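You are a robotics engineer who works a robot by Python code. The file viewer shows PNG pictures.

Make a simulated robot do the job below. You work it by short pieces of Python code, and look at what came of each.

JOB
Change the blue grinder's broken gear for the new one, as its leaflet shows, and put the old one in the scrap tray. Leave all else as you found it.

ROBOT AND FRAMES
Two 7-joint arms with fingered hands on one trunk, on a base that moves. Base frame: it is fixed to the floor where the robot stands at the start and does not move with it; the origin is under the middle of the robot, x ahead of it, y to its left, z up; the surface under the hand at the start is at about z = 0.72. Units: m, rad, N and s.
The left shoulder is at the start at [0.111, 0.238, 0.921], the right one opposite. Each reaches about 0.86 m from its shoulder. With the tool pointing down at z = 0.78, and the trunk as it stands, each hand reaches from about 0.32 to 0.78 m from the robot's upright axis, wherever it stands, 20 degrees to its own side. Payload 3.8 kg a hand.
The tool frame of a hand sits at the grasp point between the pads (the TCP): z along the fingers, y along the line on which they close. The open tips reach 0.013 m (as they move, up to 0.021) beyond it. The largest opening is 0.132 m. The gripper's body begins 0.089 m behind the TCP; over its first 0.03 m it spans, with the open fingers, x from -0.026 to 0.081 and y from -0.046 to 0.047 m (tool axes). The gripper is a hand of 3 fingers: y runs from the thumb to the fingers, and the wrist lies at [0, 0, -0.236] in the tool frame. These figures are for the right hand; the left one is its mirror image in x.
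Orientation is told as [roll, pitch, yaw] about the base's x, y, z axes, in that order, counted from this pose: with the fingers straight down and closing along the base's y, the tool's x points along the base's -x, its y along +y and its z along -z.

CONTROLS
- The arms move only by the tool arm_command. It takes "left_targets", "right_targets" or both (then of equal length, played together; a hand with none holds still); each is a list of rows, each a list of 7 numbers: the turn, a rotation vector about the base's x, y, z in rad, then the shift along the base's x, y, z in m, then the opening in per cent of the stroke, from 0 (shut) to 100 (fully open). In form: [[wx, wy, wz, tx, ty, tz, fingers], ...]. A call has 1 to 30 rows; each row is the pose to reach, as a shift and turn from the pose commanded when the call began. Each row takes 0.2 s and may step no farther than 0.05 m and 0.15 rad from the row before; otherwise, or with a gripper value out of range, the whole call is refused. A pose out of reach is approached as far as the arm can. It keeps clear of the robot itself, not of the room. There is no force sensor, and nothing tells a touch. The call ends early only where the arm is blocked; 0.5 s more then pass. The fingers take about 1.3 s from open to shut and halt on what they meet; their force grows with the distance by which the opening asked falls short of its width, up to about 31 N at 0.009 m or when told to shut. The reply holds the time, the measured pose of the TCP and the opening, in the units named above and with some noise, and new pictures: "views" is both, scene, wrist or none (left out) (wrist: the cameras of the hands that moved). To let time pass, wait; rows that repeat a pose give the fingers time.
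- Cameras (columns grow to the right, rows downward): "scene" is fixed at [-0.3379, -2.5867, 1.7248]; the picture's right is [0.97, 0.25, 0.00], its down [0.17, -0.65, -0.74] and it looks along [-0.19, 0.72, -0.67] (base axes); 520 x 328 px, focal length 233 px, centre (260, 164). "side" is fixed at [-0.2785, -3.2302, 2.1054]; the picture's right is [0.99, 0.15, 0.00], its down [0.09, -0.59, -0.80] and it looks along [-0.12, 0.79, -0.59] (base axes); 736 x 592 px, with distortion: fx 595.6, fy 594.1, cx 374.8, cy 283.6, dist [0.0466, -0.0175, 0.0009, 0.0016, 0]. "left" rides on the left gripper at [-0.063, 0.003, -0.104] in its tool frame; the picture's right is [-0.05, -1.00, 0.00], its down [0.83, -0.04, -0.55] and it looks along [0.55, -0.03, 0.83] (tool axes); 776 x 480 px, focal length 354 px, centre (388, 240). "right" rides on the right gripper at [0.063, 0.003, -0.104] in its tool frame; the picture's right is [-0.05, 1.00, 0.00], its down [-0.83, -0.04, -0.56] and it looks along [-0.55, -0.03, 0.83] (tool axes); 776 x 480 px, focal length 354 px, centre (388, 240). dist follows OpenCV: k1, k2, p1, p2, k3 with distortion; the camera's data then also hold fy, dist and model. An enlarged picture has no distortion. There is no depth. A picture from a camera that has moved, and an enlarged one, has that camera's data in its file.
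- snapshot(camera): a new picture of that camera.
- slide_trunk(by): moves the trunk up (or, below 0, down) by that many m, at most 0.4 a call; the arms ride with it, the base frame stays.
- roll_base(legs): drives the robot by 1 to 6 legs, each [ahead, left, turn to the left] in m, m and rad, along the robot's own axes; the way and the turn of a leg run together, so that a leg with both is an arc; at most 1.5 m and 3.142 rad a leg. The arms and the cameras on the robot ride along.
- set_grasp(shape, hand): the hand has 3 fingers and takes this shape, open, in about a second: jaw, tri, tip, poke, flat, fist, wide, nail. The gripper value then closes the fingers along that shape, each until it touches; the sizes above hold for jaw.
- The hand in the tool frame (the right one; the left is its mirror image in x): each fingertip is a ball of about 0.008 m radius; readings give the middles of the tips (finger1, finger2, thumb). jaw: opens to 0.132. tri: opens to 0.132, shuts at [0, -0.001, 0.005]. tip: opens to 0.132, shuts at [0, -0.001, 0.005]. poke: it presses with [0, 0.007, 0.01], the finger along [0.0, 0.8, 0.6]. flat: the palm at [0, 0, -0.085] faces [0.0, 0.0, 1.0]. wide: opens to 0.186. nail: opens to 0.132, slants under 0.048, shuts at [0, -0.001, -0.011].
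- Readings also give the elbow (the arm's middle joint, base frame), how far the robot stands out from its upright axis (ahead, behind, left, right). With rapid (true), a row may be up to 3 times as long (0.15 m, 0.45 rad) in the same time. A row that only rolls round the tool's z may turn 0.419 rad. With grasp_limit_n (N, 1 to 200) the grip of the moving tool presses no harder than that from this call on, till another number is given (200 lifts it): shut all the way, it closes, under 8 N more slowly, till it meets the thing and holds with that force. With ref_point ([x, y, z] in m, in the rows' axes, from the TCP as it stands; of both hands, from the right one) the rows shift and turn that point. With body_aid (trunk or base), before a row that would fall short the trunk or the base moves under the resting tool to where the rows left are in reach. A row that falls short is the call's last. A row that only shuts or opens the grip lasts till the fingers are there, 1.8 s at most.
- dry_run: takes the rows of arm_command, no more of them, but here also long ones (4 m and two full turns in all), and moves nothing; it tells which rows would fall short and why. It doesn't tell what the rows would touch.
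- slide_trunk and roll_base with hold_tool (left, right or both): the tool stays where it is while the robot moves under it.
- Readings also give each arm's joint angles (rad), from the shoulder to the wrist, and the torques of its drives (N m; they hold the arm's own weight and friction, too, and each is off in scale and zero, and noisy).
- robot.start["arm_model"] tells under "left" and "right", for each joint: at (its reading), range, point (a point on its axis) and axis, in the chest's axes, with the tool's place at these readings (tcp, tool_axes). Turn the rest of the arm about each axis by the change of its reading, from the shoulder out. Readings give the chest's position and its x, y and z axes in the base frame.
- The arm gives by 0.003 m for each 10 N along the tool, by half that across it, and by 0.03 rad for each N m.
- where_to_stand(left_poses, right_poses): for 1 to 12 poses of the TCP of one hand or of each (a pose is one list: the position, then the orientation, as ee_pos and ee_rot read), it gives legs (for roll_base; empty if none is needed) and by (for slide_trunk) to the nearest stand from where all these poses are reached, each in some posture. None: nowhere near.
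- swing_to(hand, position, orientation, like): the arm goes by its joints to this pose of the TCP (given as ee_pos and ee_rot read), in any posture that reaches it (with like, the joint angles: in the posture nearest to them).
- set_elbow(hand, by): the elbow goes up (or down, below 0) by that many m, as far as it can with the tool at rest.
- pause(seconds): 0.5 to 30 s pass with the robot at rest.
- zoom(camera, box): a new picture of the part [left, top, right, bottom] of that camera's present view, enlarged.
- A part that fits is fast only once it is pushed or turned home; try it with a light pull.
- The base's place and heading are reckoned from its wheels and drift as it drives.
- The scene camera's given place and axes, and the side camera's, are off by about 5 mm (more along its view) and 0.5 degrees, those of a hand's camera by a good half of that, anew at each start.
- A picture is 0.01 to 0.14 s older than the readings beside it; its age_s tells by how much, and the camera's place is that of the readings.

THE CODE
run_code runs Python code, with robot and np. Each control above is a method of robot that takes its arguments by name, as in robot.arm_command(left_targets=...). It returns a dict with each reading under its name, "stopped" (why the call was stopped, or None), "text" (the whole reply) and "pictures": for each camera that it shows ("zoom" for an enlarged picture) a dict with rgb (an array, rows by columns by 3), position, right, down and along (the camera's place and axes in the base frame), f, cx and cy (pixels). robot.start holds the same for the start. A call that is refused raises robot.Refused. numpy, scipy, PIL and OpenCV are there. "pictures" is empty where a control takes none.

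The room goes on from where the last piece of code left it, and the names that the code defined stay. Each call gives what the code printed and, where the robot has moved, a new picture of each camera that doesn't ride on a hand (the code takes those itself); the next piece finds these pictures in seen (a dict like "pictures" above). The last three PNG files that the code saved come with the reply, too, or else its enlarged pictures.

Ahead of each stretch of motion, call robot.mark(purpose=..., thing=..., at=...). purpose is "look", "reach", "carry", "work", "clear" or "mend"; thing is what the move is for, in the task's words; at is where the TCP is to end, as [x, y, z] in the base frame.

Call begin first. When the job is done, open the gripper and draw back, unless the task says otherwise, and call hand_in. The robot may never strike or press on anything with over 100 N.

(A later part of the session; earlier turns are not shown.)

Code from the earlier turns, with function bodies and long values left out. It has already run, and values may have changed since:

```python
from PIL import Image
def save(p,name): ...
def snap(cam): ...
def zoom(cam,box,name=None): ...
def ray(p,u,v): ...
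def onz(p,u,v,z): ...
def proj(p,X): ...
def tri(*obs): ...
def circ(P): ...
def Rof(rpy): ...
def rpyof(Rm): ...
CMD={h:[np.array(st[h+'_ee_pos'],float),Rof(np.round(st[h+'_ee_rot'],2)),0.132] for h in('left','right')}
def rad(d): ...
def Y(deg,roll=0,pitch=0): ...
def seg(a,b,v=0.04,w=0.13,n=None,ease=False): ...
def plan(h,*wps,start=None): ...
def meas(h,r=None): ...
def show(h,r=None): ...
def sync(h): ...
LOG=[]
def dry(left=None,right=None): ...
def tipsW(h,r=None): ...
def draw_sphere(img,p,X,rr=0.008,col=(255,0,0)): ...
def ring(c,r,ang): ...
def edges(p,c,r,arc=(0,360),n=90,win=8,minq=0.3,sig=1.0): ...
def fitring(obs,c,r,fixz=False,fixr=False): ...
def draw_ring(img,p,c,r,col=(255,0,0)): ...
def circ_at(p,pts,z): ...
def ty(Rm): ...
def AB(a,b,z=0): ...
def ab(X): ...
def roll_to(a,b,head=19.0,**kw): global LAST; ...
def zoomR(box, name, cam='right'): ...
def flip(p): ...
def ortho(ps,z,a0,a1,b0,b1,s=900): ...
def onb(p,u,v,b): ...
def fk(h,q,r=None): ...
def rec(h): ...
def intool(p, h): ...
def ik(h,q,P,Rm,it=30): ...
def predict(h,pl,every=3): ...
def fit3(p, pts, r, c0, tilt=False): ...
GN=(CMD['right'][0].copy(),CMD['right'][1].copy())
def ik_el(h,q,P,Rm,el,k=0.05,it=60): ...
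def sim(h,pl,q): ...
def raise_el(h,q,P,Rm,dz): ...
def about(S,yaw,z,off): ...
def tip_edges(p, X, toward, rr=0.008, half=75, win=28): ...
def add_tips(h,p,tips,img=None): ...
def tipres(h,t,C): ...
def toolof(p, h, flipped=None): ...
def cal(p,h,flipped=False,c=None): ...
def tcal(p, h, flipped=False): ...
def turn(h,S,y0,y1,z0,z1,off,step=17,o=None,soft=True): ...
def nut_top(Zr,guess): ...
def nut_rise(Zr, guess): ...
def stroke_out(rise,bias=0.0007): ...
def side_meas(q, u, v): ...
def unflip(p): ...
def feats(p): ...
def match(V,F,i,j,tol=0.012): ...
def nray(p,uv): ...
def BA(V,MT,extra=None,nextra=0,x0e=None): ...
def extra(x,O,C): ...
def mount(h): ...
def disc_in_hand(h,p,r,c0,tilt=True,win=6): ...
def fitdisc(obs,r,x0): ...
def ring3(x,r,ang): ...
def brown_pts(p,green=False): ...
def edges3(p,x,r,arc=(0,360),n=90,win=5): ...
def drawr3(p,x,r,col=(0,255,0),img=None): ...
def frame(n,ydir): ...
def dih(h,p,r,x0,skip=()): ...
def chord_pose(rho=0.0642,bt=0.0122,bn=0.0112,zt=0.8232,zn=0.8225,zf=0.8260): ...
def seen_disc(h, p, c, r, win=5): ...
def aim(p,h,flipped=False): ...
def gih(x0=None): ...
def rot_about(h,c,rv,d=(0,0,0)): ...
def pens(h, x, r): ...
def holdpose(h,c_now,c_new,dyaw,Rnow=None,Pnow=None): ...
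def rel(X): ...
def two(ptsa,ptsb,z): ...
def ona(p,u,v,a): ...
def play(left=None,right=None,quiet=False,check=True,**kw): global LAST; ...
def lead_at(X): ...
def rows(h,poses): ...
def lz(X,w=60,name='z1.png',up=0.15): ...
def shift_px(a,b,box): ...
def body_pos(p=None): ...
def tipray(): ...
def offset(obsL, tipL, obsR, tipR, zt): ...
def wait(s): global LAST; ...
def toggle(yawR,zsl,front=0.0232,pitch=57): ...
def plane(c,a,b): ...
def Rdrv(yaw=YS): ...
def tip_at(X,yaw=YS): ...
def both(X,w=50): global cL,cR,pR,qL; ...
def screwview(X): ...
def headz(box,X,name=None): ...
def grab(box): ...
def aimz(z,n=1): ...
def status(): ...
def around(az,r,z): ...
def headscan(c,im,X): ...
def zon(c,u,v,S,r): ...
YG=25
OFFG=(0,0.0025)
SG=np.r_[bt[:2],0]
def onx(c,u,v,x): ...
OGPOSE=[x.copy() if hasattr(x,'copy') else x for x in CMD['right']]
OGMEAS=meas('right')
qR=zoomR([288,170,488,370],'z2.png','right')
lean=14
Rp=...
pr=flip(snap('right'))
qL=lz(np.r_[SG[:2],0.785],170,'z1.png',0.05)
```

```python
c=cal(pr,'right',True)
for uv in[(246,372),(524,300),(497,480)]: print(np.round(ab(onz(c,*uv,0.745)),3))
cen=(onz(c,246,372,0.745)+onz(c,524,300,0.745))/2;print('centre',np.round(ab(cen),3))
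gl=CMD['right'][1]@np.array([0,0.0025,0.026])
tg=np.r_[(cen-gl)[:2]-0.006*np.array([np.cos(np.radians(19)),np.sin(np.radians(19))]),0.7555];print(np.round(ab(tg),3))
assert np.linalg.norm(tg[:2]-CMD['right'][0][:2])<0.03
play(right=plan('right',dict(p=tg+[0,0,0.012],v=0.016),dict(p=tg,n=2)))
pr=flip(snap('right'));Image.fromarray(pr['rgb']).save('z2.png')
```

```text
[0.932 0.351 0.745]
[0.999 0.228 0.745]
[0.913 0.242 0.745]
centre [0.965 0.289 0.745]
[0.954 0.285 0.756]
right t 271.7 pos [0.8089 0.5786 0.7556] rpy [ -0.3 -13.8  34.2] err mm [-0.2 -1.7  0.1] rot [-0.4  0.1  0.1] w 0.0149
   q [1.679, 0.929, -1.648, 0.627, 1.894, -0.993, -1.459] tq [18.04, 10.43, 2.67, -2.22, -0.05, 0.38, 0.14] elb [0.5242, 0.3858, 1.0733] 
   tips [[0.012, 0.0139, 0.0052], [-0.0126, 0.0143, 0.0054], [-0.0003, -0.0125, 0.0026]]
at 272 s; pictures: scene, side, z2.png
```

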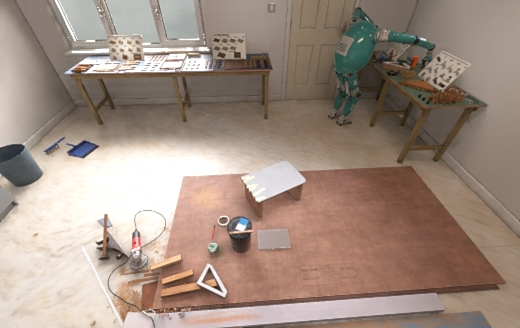

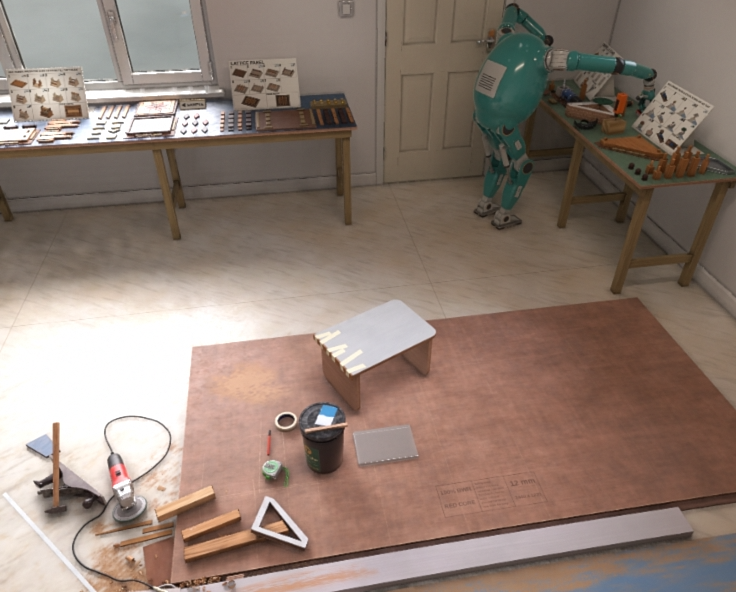

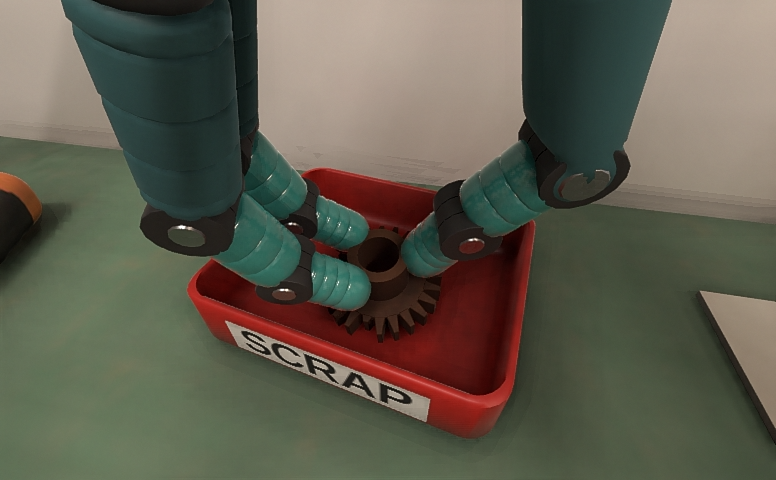

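```python
print(GN)
GNc=np.array(GN[0])+GN[1]@np.array([0,0.0025,0]);print(ab(GNc))
robot.mark(purpose='clear',thing='broken gear in the scrap tray',at=list(CMD['right'][0]+[0,0,0.05]))
play(right=plan('right',dict(o=0.036,n=1)),quiet=True)
play(right=plan('right',dict(d=[-0.004,0,0.03],n=2)),quiet=True)
pr=flip(snap('right'));Image.fromarray(pr['rgb']).save('z1.png')
Rp=plan('right',dict(p=AB(0.935,0.32,0.85),v=0.035),dict(p=AB(0.85,0.44,0.87),R=Y(30,0,-7),v=0.04),dict(p=AB(0.765,0.51,0.825),R=Y(26,0,-1),v=0.035),dict(p=about(GNc,YG,0.772,OFFG),R=Y(YG),o=0.034,v=0.022))
robot.mark(purpose='reach',thing='new gear',at=list(Rp[-1][0]))
play(right=Rp)
qR=zoomR([288,200,488,400],'z2.png','right');cR=cal(qR,'right',True)
```

```text
(array([0.5351, 0.7342, 0.745 ]), array([[-0.7771, -0.6293,  0.    ],
       [-0.6293,  0.7771,  0.    ],
       [ 0.    ,  0.    , -1.    ]]))
[0.7441 0.5223 0.745 ]
right t 276.9 pos [0.5346 0.7331 0.7714] rpy [-0.2  0.5 25. ] err mm [ 0.  -0.8 -0.6] rot [-0.4  0.3  0. ] w 0.0335
   q [1.983, 0.756, -1.843, 1.295, 1.848, -1.11, -0.454] tq [18.32, 7.59, 4.42, -1.58, -0.01, 0.19, 0.01] elb [0.5036, 0.4678, 1.1379] 
   tips [[0.0119, 0.0254, 0.0059], [-0.0126, 0.0255, 0.006], [-0.0004, -0.0271, 0.0041]]
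at 277 s; pictures: scene, side, z1.png, z2.png
```

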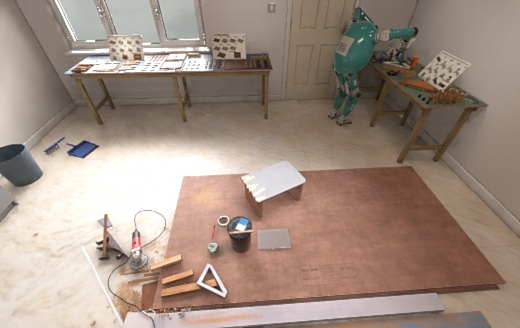

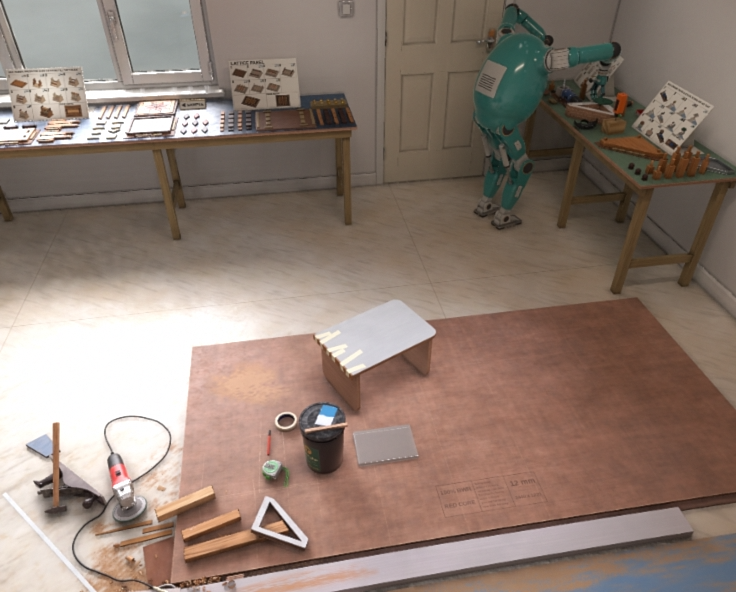

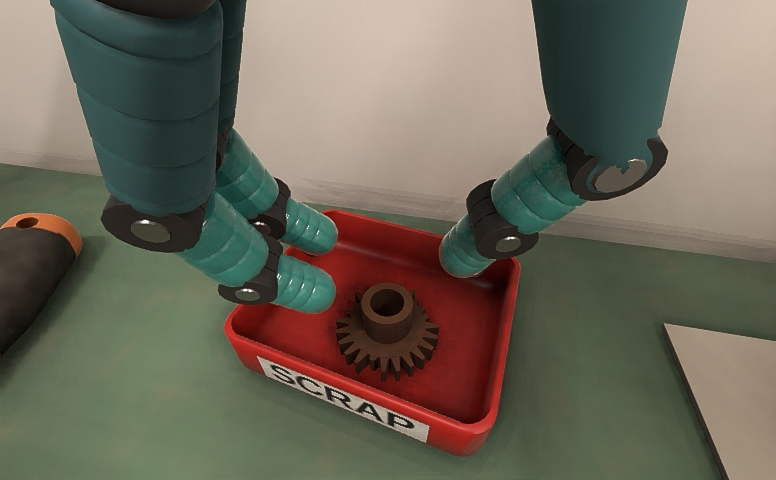

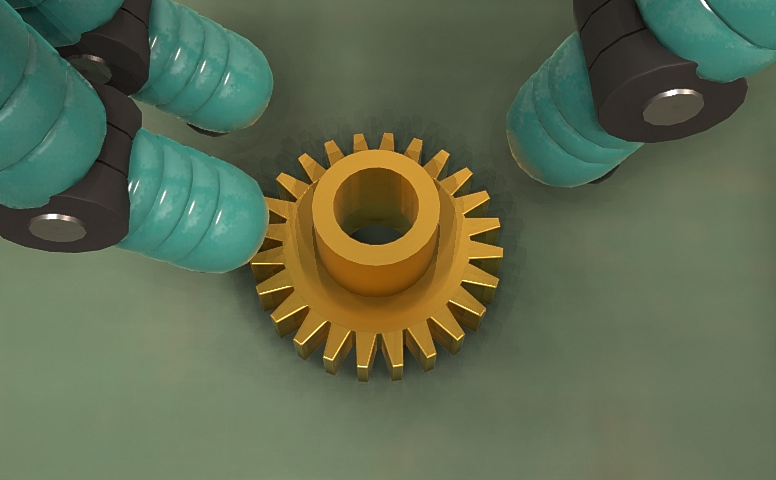

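```python
ct=tcal(qR,'right',True)
pts=edges(ct,onz(ct,376,207,-0.0274),0.011)
cc,rr,e=fitring([(ct,pts)],onz(ct,376,207,-0.0274),0.011,fixz=True);print(np.round(cc,4),rr,e)
cb,rb=circ_at(ct,[(334,205),(376,167),(418,205),(376,244)],-0.0274);print(np.round(cb,4),rb)
off=np.array([-cb[0],cb[1],0])-np.array([0,0.0025,0]);d=CMD['right'][1]@off;print(np.round(d,4))
assert np.linalg.norm(d)<0.005
play(right=plan('right',dict(p=np.r_[(CMD['right'][0]+d)[:2],0.752],o=0.03,n=2),dict(z=0.7452,o=0.026,n=1)),quiet=True)
play(right=plan('right',dict(o=0,n=1)),grasp_limit_n=13)
qR=zoomR([288,170,488,370],'z2.png','right');cR=cal(qR,'right',True)
```

```text
[-0.0003  0.0015 -0.0274] 0.010959468743546192 0.03187220695657737
[-0.0001  0.0015 -0.0274] 0.007250196180023757
[ 0.0003 -0.0009  0.    ]
right t 279.0 pos [0.5363 0.7313 0.7452] rpy [-0.2  0.5 25. ] err mm [ 1.4 -1.7  0. ] rot [-0.4  0.3  0. ] w 0.0127
   q [1.932, 0.73, -1.843, 1.26, 1.824, -1.079, -0.461] tq [18.89, 8.08, 4.96, -1.83, 0.03, 0.08, 0.17] elb [0.5004, 0.4677, 1.1193] 
   tips [[0.0113, 0.0131, 0.0045], [-0.0119, 0.0139, 0.0044], [-0.0006, -0.0136, 0.0035]]
at 279 s; pictures: scene, side, z2.png
```

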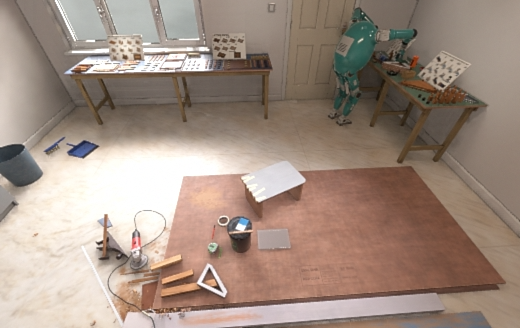

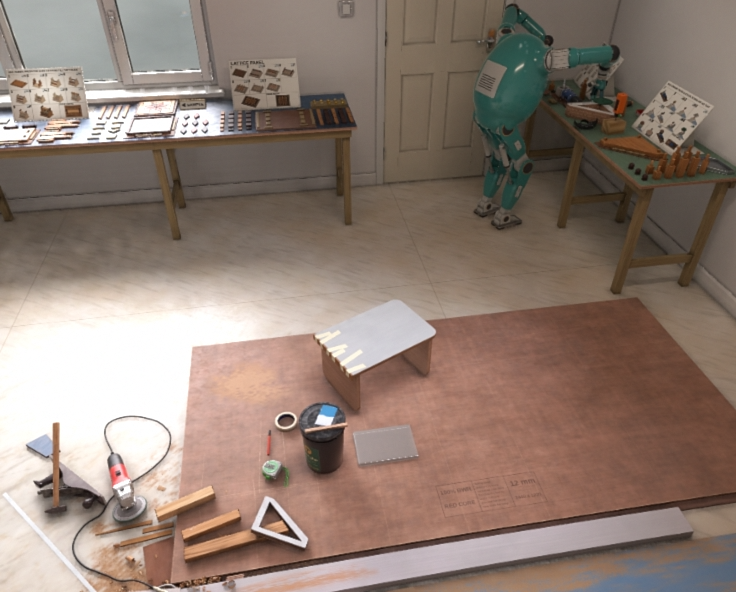

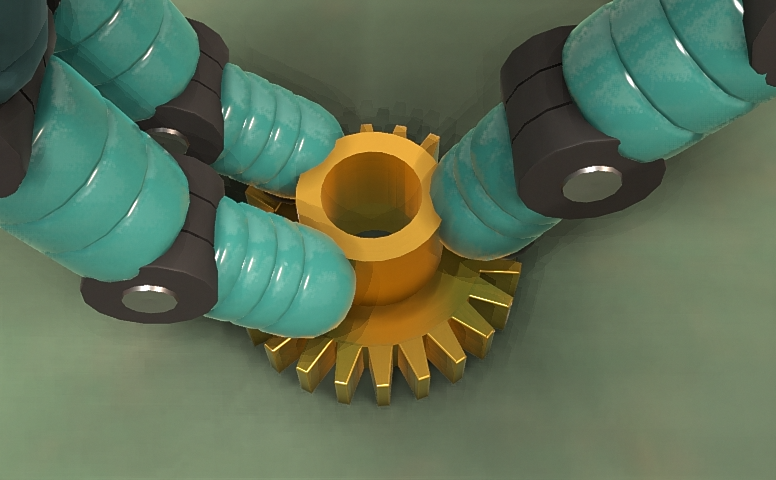

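```python
Rp=plan('right',dict(d=[0,0,0.02],n=2),dict(p=AB(0.725,0.535,0.835),v=0.03),dict(p=AB(0.665,0.60,0.887),v=0.032),dict(p=np.r_[OGPOSE[0][:2],0.884]+[0.004,-0.012,0],v=0.03),dict(p=np.r_[OGPOSE[0][:2],0.872],n=2))
robot.mark(purpose='carry',thing='new gear onto the spindle',at=list(OGPOSE[0]))
play(right=Rp)
qR=zoomR([288,170,488,420],'z2.png','right');cR=cal(qR,'right',True)
qL=lz(np.r_[SG[:2],0.835],170,'z1.png',0.05);cL=cal(qL,'left',True)
```

```text
right t 282.6 pos [0.3437 0.8786 0.8715] rpy [-0.2  0.6 25. ] err mm [-0.3 -2.  -0.5] rot [-0.4  0.4  0. ] w 0.0002
   q [2.196, 0.274, -1.716, 1.035, 1.976, -1.319, -0.188] tq [18.78, 9.51, 3.77, -2.26, -0.05, 0.22, 0.2] elb [0.3887, 0.5925, 1.1728] 
   tips [[0.0122, 0.0028, 0.004], [-0.0117, 0.0036, 0.0041], [-0.0004, -0.0028, 0.0024]]
at 283 s; pictures: scene, side, z2.png, z1.png
```

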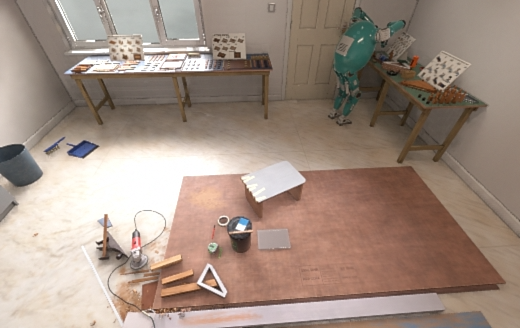

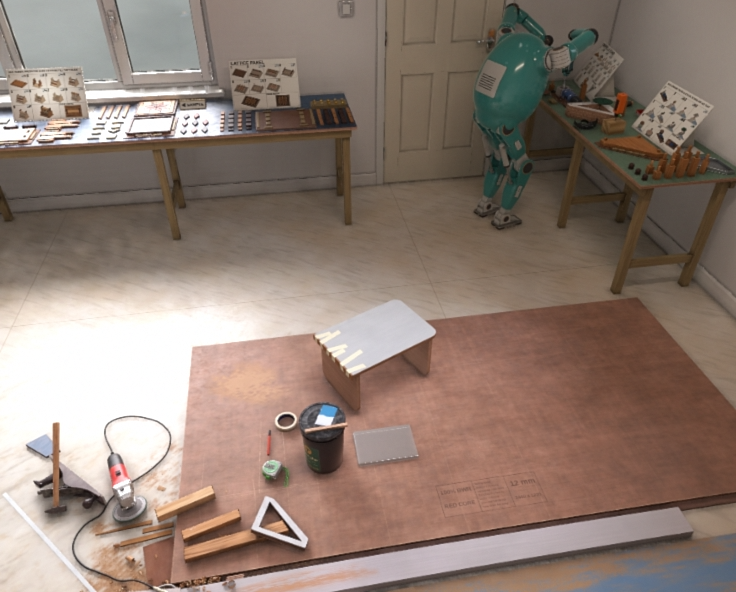

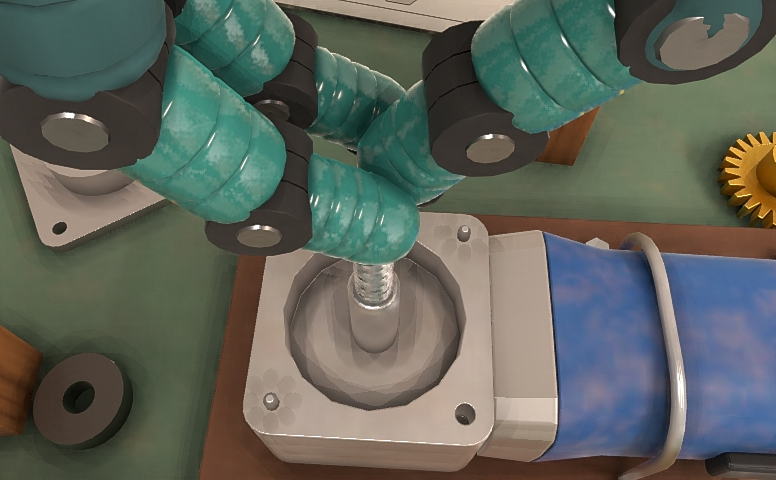

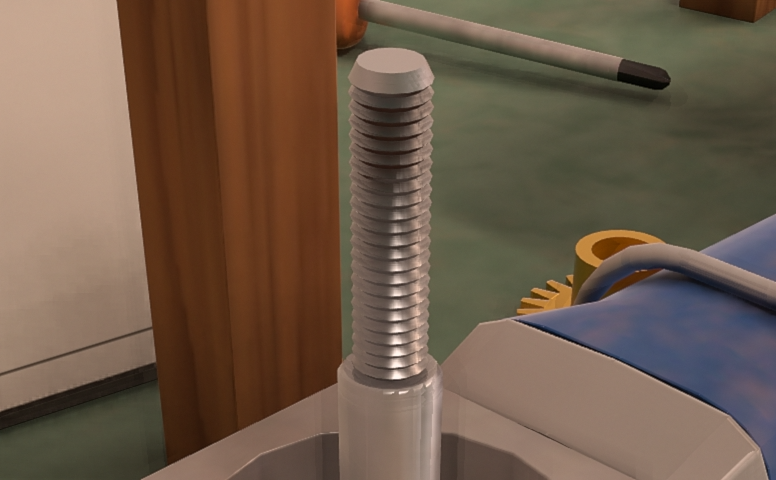

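```python
pr=flip(snap('right'));Image.fromarray(pr['rgb']).save('z0.png')
qR=zoomR([520,190,680,290],'z2.png','right');cR=cal(qR,'right',True)
qL=zoomR([390,0,510,75],'z1.png','left');cL=cal(qL,'left',True)
for r in LOG[-3:]: print(r['time'],r['right_width'],r['right_fingertips'])
```

```text
277.9 0.0257 [[0.0118, 0.0204, 0.0045], [-0.0118, 0.0209, 0.0046], [-0.0003, -0.0214, 0.0038]]
279.0 0.0127 [[0.0113, 0.0131, 0.0045], [-0.0119, 0.0139, 0.0044], [-0.0006, -0.0136, 0.0035]]
282.6 0.0002 [[0.0122, 0.0028, 0.004], [-0.0117, 0.0036, 0.0041], [-0.0004, -0.0028, 0.0024]]
at 283 s; pictures: z0.png, z2.png, z1.png
```

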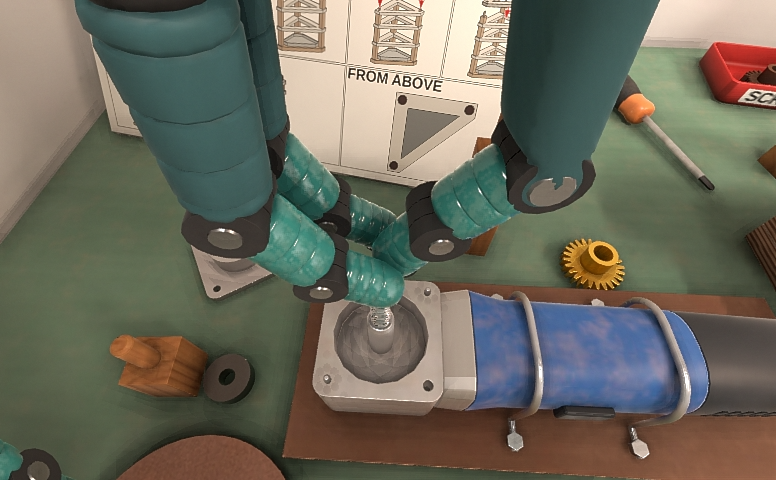

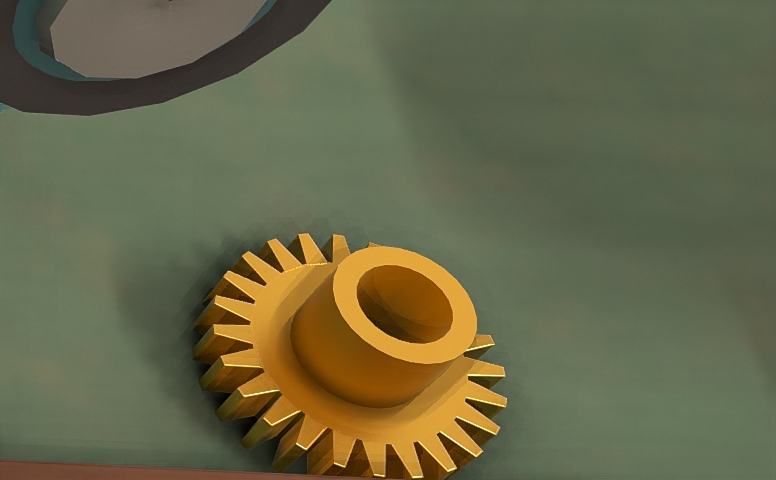

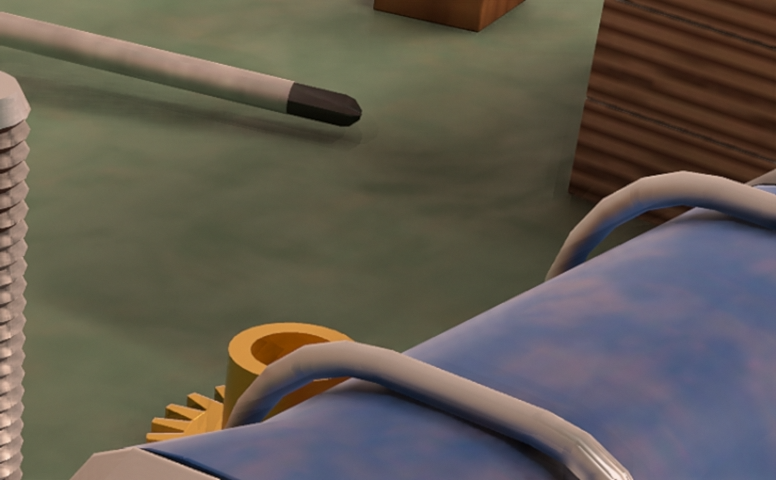

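```python
cg,rg=circ_at(cR,[(333,285),(352,253),(400,249),(455,280),(478,322),(455,357),(410,360),(355,330)],0.744);print(np.round(ab(cg),4),rg)
cg2,rg2=circ_at(cL,[(229,350),(245,328),(290,322),(335,333),(245,371)],0.744);print(np.round(ab(cg2),4),rg2)
Rp=plan('right',dict(p=AB(0.65,0.63,0.885),o=0.02,v=0.035),dict(p=about(cg,YG,0.83,OFFG)+[-0.006,0.002,0],o=0.034,v=0.035),dict(p=about(cg,YG,0.768,OFFG),v=0.022))
robot.mark(purpose='mend',thing='new gear that slipped onto the table',at=list(Rp[-1][0]))
play(right=Rp)
qR=zoomR([288,200,488,400],'z2.png','right');cR=cal(qR,'right',True)
```

```text
[0.6971 0.5561 0.744 ] 0.010891942632465838
[0.6964 0.5583 0.744 ] 0.010788249738650913
right t 284.7 pos [0.4793 0.7498 0.7671] rpy [-0.2  0.5 25. ] err mm [ 0.1 -0.7 -0.9] rot [-0.4  0.3  0. ] w 0.0346
   q [2.016, 0.691, -1.862, 1.393, 1.82, -1.077, -0.29] tq [18.85, 8.21, 4.4, -0.65, -0.1, 0.12, 0.27] elb [0.4928, 0.4827, 1.14] 
   tips [[0.0122, 0.0243, 0.0043], [-0.0117, 0.025, 0.0054], [-0.0011, -0.0263, 0.004]]
at 285 s; pictures: scene, side, z2.png
```

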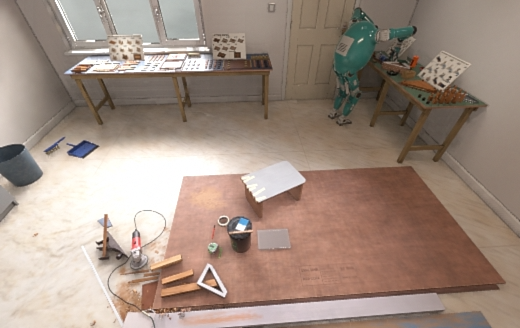

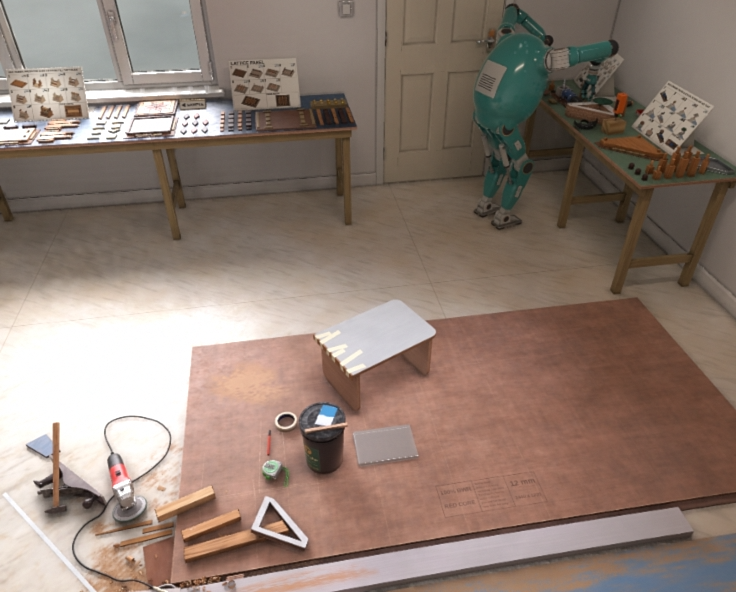

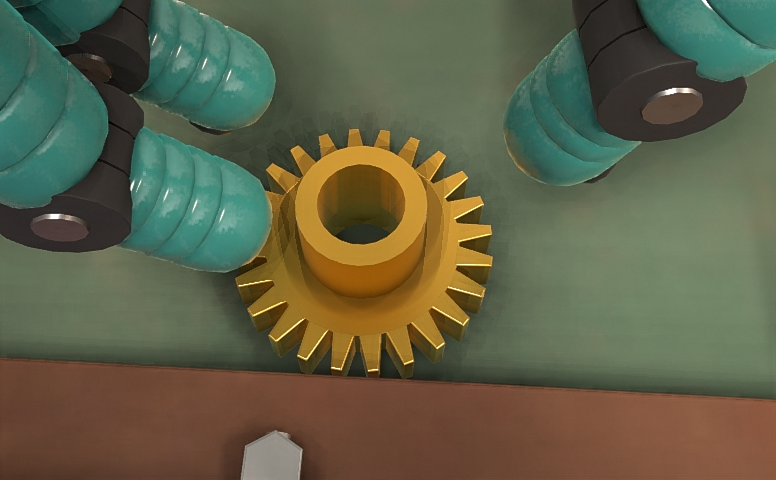

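```python
ct=tcal(qR,'right',True)
def hubfit(q,uv,z0,h='right',r=0.011,arc=(0,360)):
    ct=tcal(q,h,True);c0=onz(ct,*uv,z0);pts=edges(ct,c0,r,arc=arc)
    cc,rr,e=fitring([(ct,pts)],c0,r,fixr=True);return cc,e
cc,e=hubfit(qR,(361,205),-0.023);print(np.round(cc,4),e)
off=np.array([-cc[0],cc[1],0])-np.array([0,0.0025,0]);d=CMD['right'][1]@off;print(np.round(d,4))
assert np.linalg.norm(d)<0.005
play(right=plan('right',dict(p=np.r_[(CMD['right'][0]+d)[:2],0.751],o=0.029,n=2),dict(z=0.7432,o=0.024,n=2)))
play(right=plan('right',dict(o=0,n=1),dict(n=2)),grasp_limit_n=10)
q1=zoomR([328,210,448,320],'z1.png','right')
robot.mark(purpose='carry',thing='new gear onto the spindle',at=list(OGPOSE[0]))
play(right=plan('right',dict(d=[0,0,0.004],n=1),dict(d=[0,0,0.008],n=1)))
q2=zoomR([328,210,448,320],'z2.png','right')
```

```text
[-0.0018  0.004  -0.0233] 0.03247519785742024
[-0.0023  0.0006 -0.    ]
right t 286.0 pos [0.4762 0.7495 0.7432] rpy [-0.2  0.5 25. ] err mm [-0.7 -1.6  0. ] rot [-0.4  0.3  0. ] w 0.0231
   q [1.972, 0.663, -1.868, 1.368, 1.791, -1.047, -0.279] tq [19.0, 8.81, 4.08, -0.94, -0.03, 0.09, 0.26] elb [0.4909, 0.4888, 1.1217] 
   tips [[0.0119, 0.0181, 0.0051], [-0.0119, 0.0191, 0.0051], [0.0, -0.0171, 0.0034]]
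right t 287.1 pos [0.4762 0.7493 0.7433] rpy [-0.1  0.5 25. ] err mm [-0.7 -1.8  0.1] rot [-0.3  0.4  0. ] w 0.0145
   q [1.972, 0.665, -1.868, 1.37, 1.791, -1.045, -0.279] tq [17.73, 8.51, 3.91, -1.24, -0.16, 0.05, 0.26] elb [0.4911, 0.4894, 1.1249] 
   tips [[0.0123, 0.0107, 0.0043], [-0.0114, 0.0171, 0.0053], [0.0003, -0.0153, 0.0039]]
right t 288.0 pos [0.4765 0.7504 0.755 ] rpy [-0.1  0.5 25. ] err mm [-0.4 -0.7 -0.2] rot [-0.3  0.4  0. ] w 0.0124
   q [1.99, 0.679, -1.857, 1.388, 1.796, -1.065, -0.276] tq [19.58, 7.93, 4.9, -1.25, 0.1, 0.06, 0.18] elb [0.4909, 0.4872, 1.1305] 
   tips [[0.0122, 0.0092, 0.0046], [-0.0114, 0.0171, 0.0053], [-0.0001, -0.0136, 0.0032]]
at 288 s; pictures: scene, side, z1.png, z2.png
```

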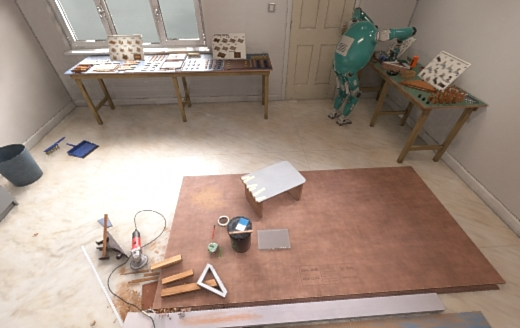

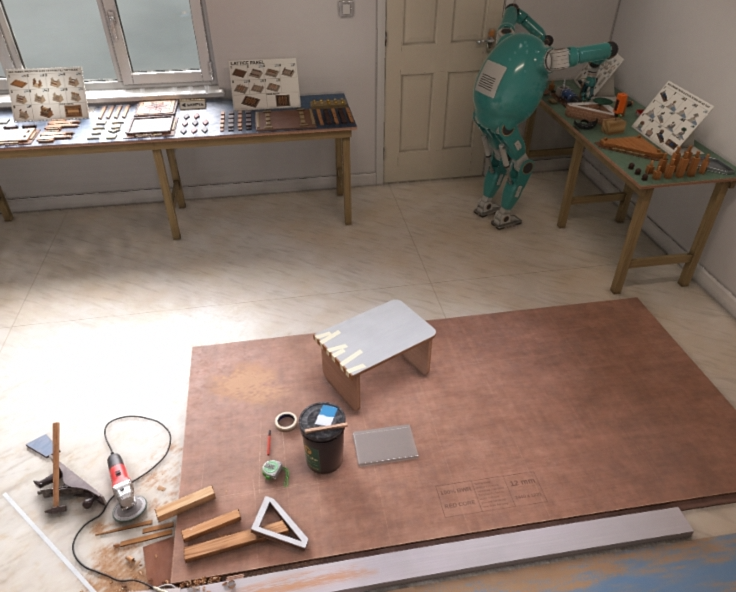

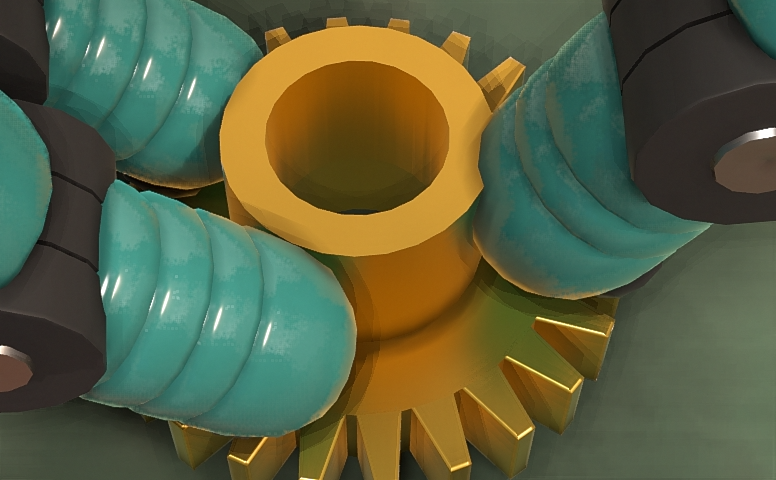

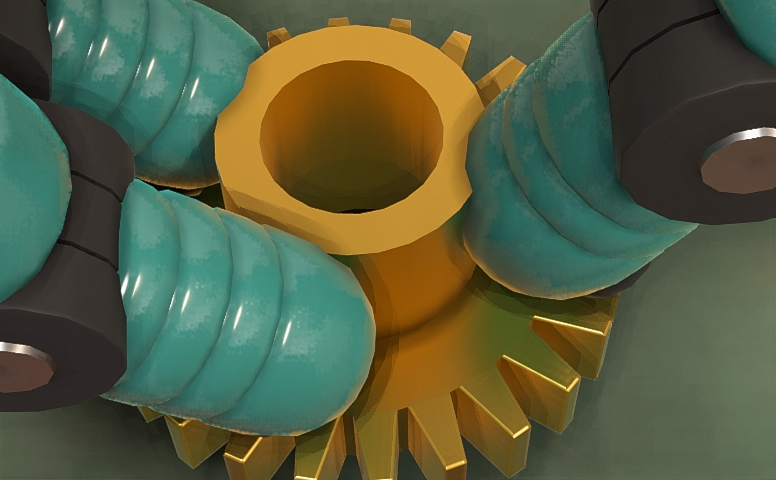

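```python
cc,e=hubfit(q2,(352,138),-0.0005,arc=(0,360));print(np.round(cc,4),e)
robot.mark(purpose='mend',thing='grip on the new gear',at=list(CMD['right'][0]+[0,0,-0.012]))
off=np.array([-cc[0],cc[1],0])-np.array([0,0.002,0]);d=CMD['right'][1]@off;print(np.round(d,4))
assert np.linalg.norm(d)<0.005
play(right=plan('right',dict(z=0.7435,n=2),dict(o=0.024,n=1),dict(d=d,n=1)))
q1=zoomR([328,210,448,320],'z1.png','right')
cc,e=hubfit(q1,(372,140),0.0005);print(np.round(cc,4),e)
```

```text
[0.0031 0.0022 0.0008] 0.04678357536552855
[0.0027 0.0015 0.    ]
right t 289.8 pos [0.479  0.752  0.7448] rpy [-0.2  0.5 25. ] err mm [-0.6 -0.6  1.3] rot [-0.4  0.3  0. ] w 0.0242
   q [1.977, 0.656, -1.878, 1.349, 1.808, -1.044, -0.298] tq [17.76, 7.53, 4.16, -1.81, -0.01, 0.09, 0.23] elb [0.4898, 0.49, 1.1242] 
   tips [[0.0122, 0.0204, 0.0048], [-0.0127, 0.0204, 0.0046], [0.0003, -0.021, 0.0042]]
[ 0.0033  0.0006 -0.0003] 0.2946149941668499
at 290 s; pictures: scene, side, z1.png
```

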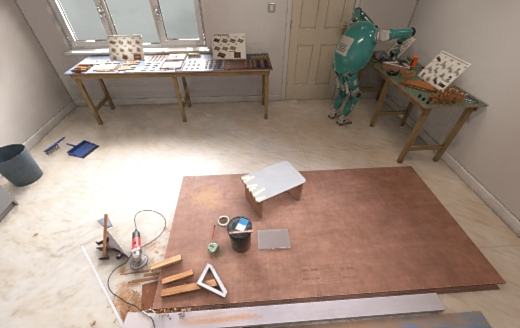

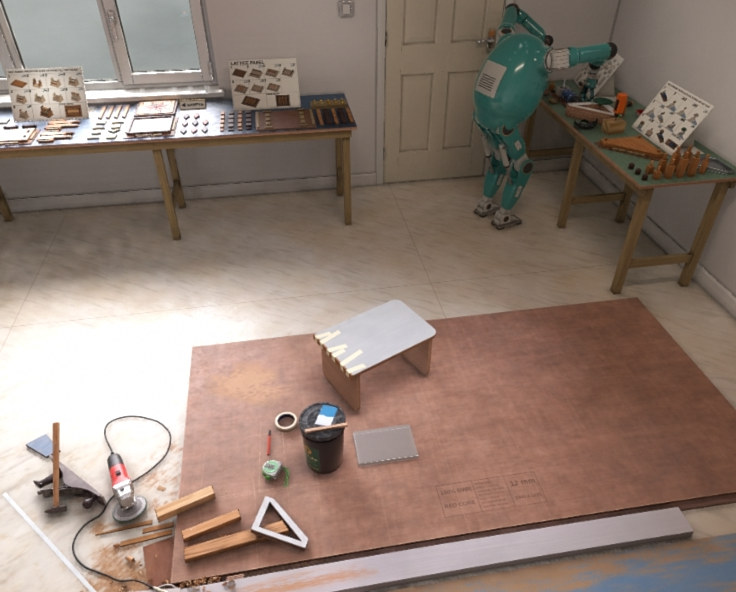

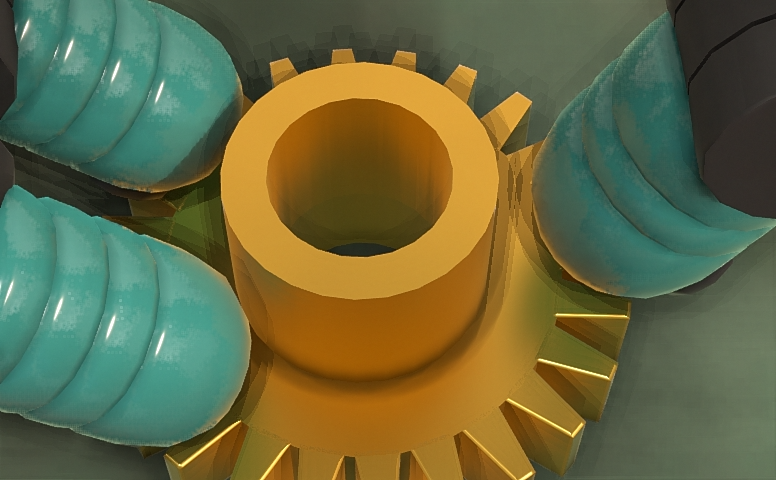

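```python
cc,e=hubfit(q1,(361,178),-0.0005);print(np.round(cc,4),e)
off=np.array([-cc[0],cc[1],0])-np.array([0,0.002,0]);d=CMD['right'][1]@off;print(np.round(d,4))
assert np.linalg.norm(d)<0.003 and e<0.1
if np.linalg.norm(d)<0.001: d*=0
play(right=plan('right',dict(d=d+[0,0,-0.0012],n=1),dict(o=0.011,n=1),dict(n=2)),grasp_limit_n=14)
q1=zoomR([328,210,448,320],'z1.png','right')
robot.mark(purpose='carry',thing='new gear onto the spindle',at=list(OGPOSE[0]))
play(right=plan('right',dict(d=[0,0,0.004],n=1),dict(d=[0,0,0.012],n=2)))
q2=zoomR([328,210,448,320],'z2.png','right')
```

```text
[-0.0006  0.0017  0.0005] 0.02900001550696328
[-0.0005 -0.0005  0.    ]
right t 291.1 pos [0.4805 0.7508 0.7426] rpy [-0.1  0.5 25. ] err mm [ 0.9 -1.8  0.3] rot [-0.3  0.4  0. ] w 0.0158
   q [1.976, 0.656, -1.878, 1.349, 1.806, -1.04, -0.298] tq [17.03, 7.21, 4.43, -1.67, 0.08, 0.1, 0.14] elb [0.4915, 0.494, 1.1262] 
   tips [[0.0117, 0.0139, 0.0047], [-0.012, 0.0149, 0.0053], [0.0006, -0.0148, 0.0029]]
right t 292.2 pos [0.4796 0.7511 0.7583] rpy [-0.1  0.5 25. ] err mm [-0.  -1.5 -0. ] rot [-0.3  0.4  0. ] w 0.0153
   q [1.998, 0.675, -1.866, 1.375, 1.813, -1.065, -0.29] tq [18.61, 7.39, 4.47, -1.79, 0.01, 0.02, 0.09] elb [0.4922, 0.4883, 1.136] 
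   tips [[0.0117, 0.0139, 0.0047], [-0.012, 0.0149, 0.0053], [0.0006, -0.0148, 0.0029]]
at 292 s; pictures: scene, side, z1.png, z2.png
```

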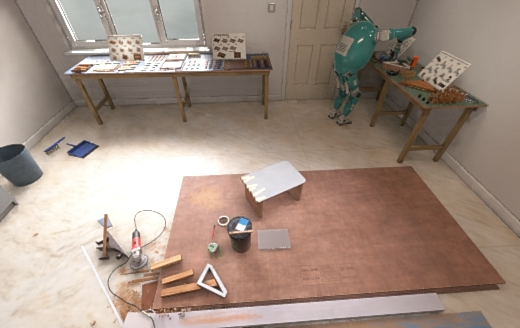

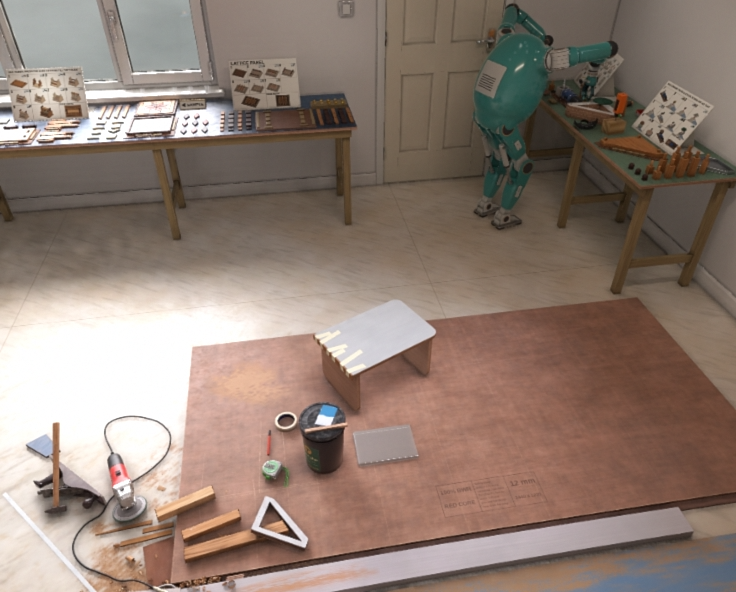

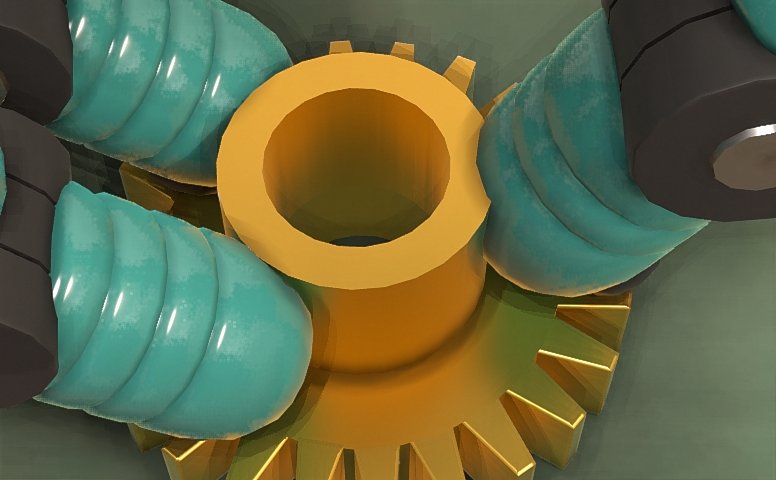

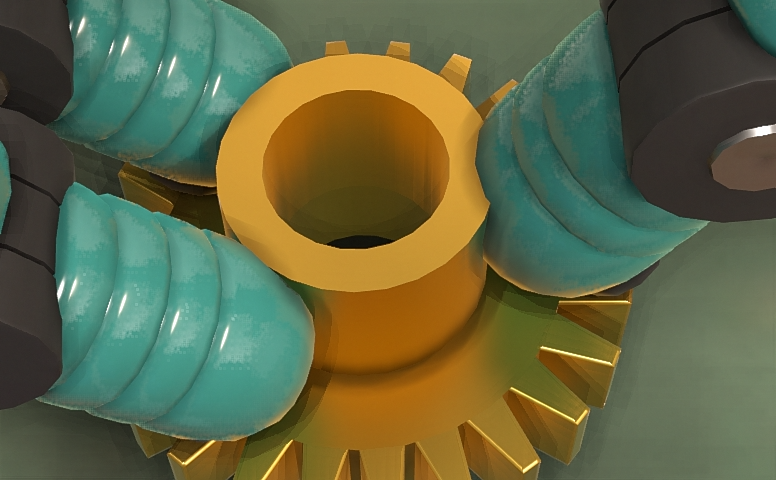

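```python
play(right=plan('right',dict(d=[0,0,0.012],n=1),dict(p=AB(0.692,0.558,0.825),v=0.02)))
q3=zoomR([328,210,448,320],'z1.png','right')
cc3,e=hubfit(q3,(356,172),0.001,arc=(0,360));cc2,e2=hubfit(q2,(356,172),0.001);print(np.round(cc2,4),np.round(cc3,4),e)
if np.linalg.norm(cc3-cc2)<0.001:
    tg=OGMEAS[0]+OGPOSE[1]@np.array([0.0007,0.0029,0])-OGPOSE[1]@np.array([-cc3[0],cc3[1],0])+[0.0003,0.0012,0]
    print(tg,OGPOSE[0])
    play(right=plan('right',dict(p=AB(0.675,0.58,0.858),v=0.02),dict(p=AB(0.64,0.645,0.88),v=0.025),dict(p=np.r_[tg[:2],0.879]+[0.002,-0.01,0],v=0.025),dict(p=np.r_[tg[:2],0.869],n=2)))
    qR=zoomR([288,170,488,420],'z2.png','right');cR=cal(qR,'right',True)
    qL=lz(np.r_[SG[:2],0.835],170,'z1.png',0.05);cL=cal(qL,'left',True)
```

```text
right t 293.5 pos [0.4733 0.7511 0.8238] rpy [-0.2  0.5 25. ] err mm [ 0.7 -1.8 -1.2] rot [-0.4  0.3  0. ] w 0.0153
   q [2.091, 0.738, -1.82, 1.452, 1.861, -1.157, -0.271] tq [19.66, 8.81, 5.68, -1.7, 0.16, 0.03, 0.13] elb [0.4909, 0.4754, 1.1729] 
   tips [[0.0117, 0.0139, 0.0047], [-0.012, 0.0149, 0.0053], [0.0006, -0.0148, 0.0029]]
[-0.0005  0.002   0.0016] [-0.0005  0.002   0.0016] 0.03295161858745364
[0.3435 0.8814 0.7912] [0.344  0.8806 0.7922]
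right t 296.4 pos [0.3413 0.8783 0.8695] rpy [-0.2  0.5 25. ] err mm [-2.2 -3.1  0.5] rot [-0.4  0.3  0. ] w 0.0152
   q [2.183, 0.267, -1.703, 1.026, 1.96, -1.323, -0.187] tq [19.6, 9.44, 4.6, -1.83, 0.0, 0.12, 0.07] elb [0.3895, 0.5942, 1.1701] 
   tips [[0.0117, 0.0139, 0.0047], [-0.012, 0.0149, 0.0053], [0.0006, -0.0148, 0.0029]]
at 296 s; pictures: scene, side, z2.png, z1.png
```

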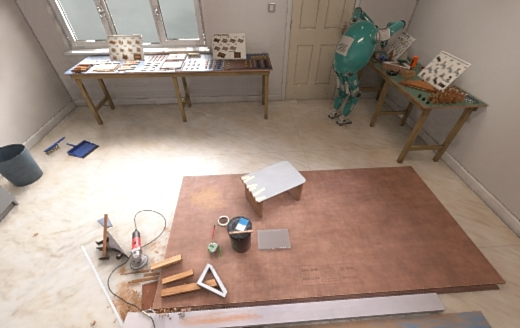

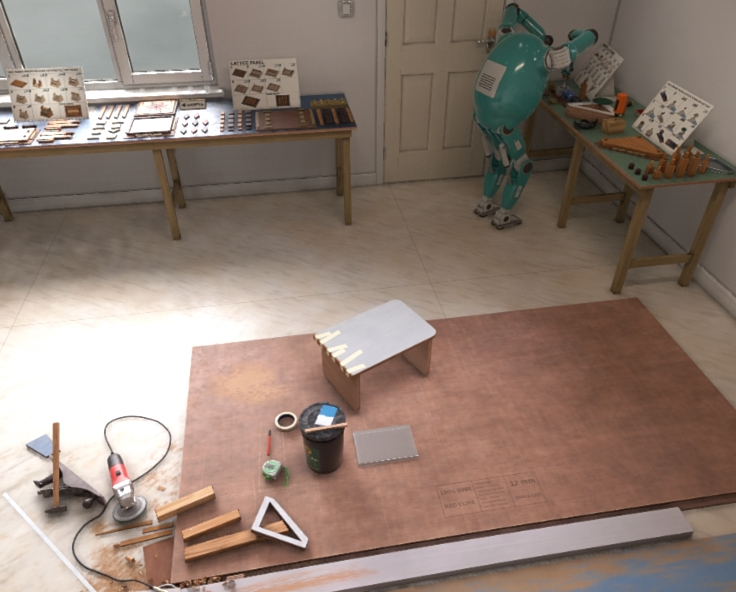

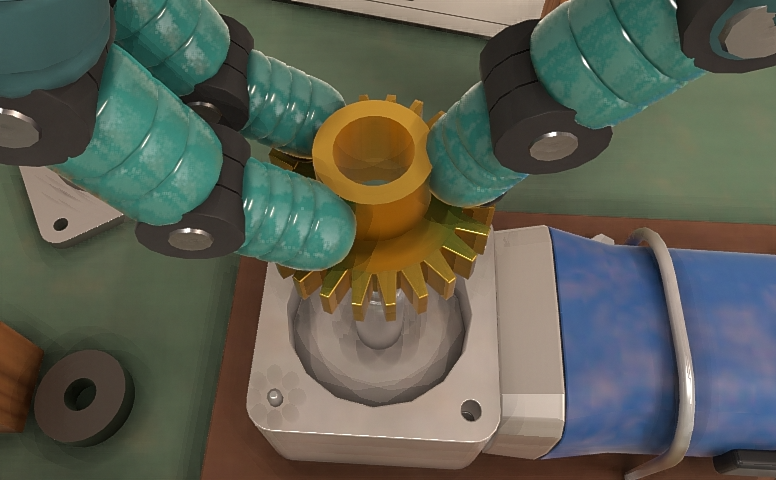

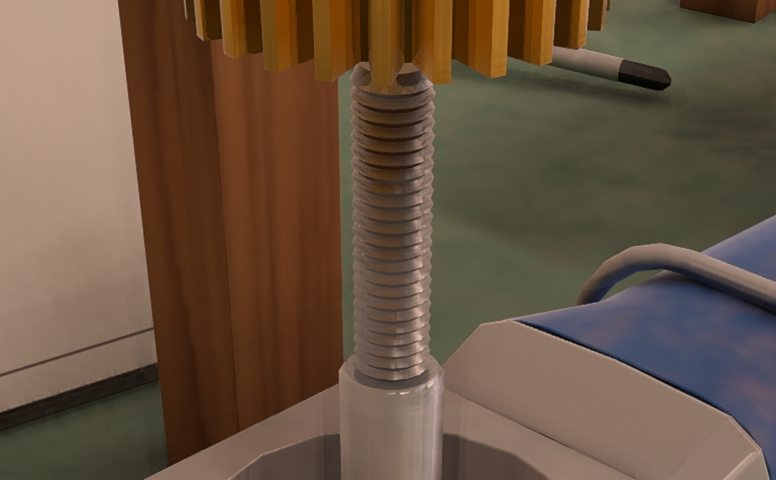

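```python
hB=onz(cR,471,410,0.7812);pn=onz(cR,275,392,0.7866)
ea=np.array([np.cos(np.radians(19)),np.sin(np.radians(19)),0]);eb=np.array([-ea[1],ea[0],0])
Sv=((hB+0.026*ea+0.026*eb)+(pn+0.026*ea-0.026*eb))/2;print(np.round(Sv,4),np.linalg.norm(hB[:2]-pn[:2]))
cav,rc=circ_at(cR,[(290,318),(300,358),(335,392),(375,405),(420,397),(462,355),(470,310)],0.7812);print(np.round(cav,4),rc)
Pc,Rc=toolof(qR,'right',True);print(Pc)
G=Pc+Rc@np.array([-cc3[0],cc3[1],0.0225]);print(np.round(G,4),np.round((Sv-G)*1000,1))
print('left lateral',np.round(onz(cL,397.5,15,0.852)-onz(cL,392,15,0.852),4), np.round(cL['right'],2))
```

```text
[0.3443 0.8825 0.7839] 0.052091184720096884
[0.344  0.8821 0.7812] 0.026044601898220644
[0.3438 0.8808 0.8691]
[0.3424 0.8822 0.8466] [  1.9   0.3 -62.7]
left lateral [-0.0002 -0.0005  0.    ] [-0.46 -0.89  0.01]
at 296 s; pictures: none, as the robot has not moved
```

```python
play(right=plan('right',dict(d=[0.0015,0.0001,-0.004],n=1),dict(z=0.831,v=0.012)))
qR=zoomR([288,170,488,420],'z2.png','right');cR=cal(qR,'right',True)
qL=lz(np.r_[SG[:2],0.805],150,'z1.png',0.0);cL=cal(qL,'left',True)
```

```text
right t 297.6 pos [0.3445 0.8798 0.8313] rpy [-0.2  0.5 25. ] err mm [-0.5 -1.7  0.3] rot [-0.4  0.3  0. ] w 0.0153
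   q [2.157, 0.246, -1.756, 1.018, 1.96, -1.262, -0.192] tq [18.88, 9.66, 3.52, -2.16, -0.08, 0.15, 0.1] elb [0.3871, 0.5973, 1.1503] 
   tips [[0.0117, 0.0139, 0.0047], [-0.012, 0.0149, 0.0053], [0.0006, -0.0148, 0.0029]]
at 298 s; pictures: scene, side, z2.png, z1.png
```

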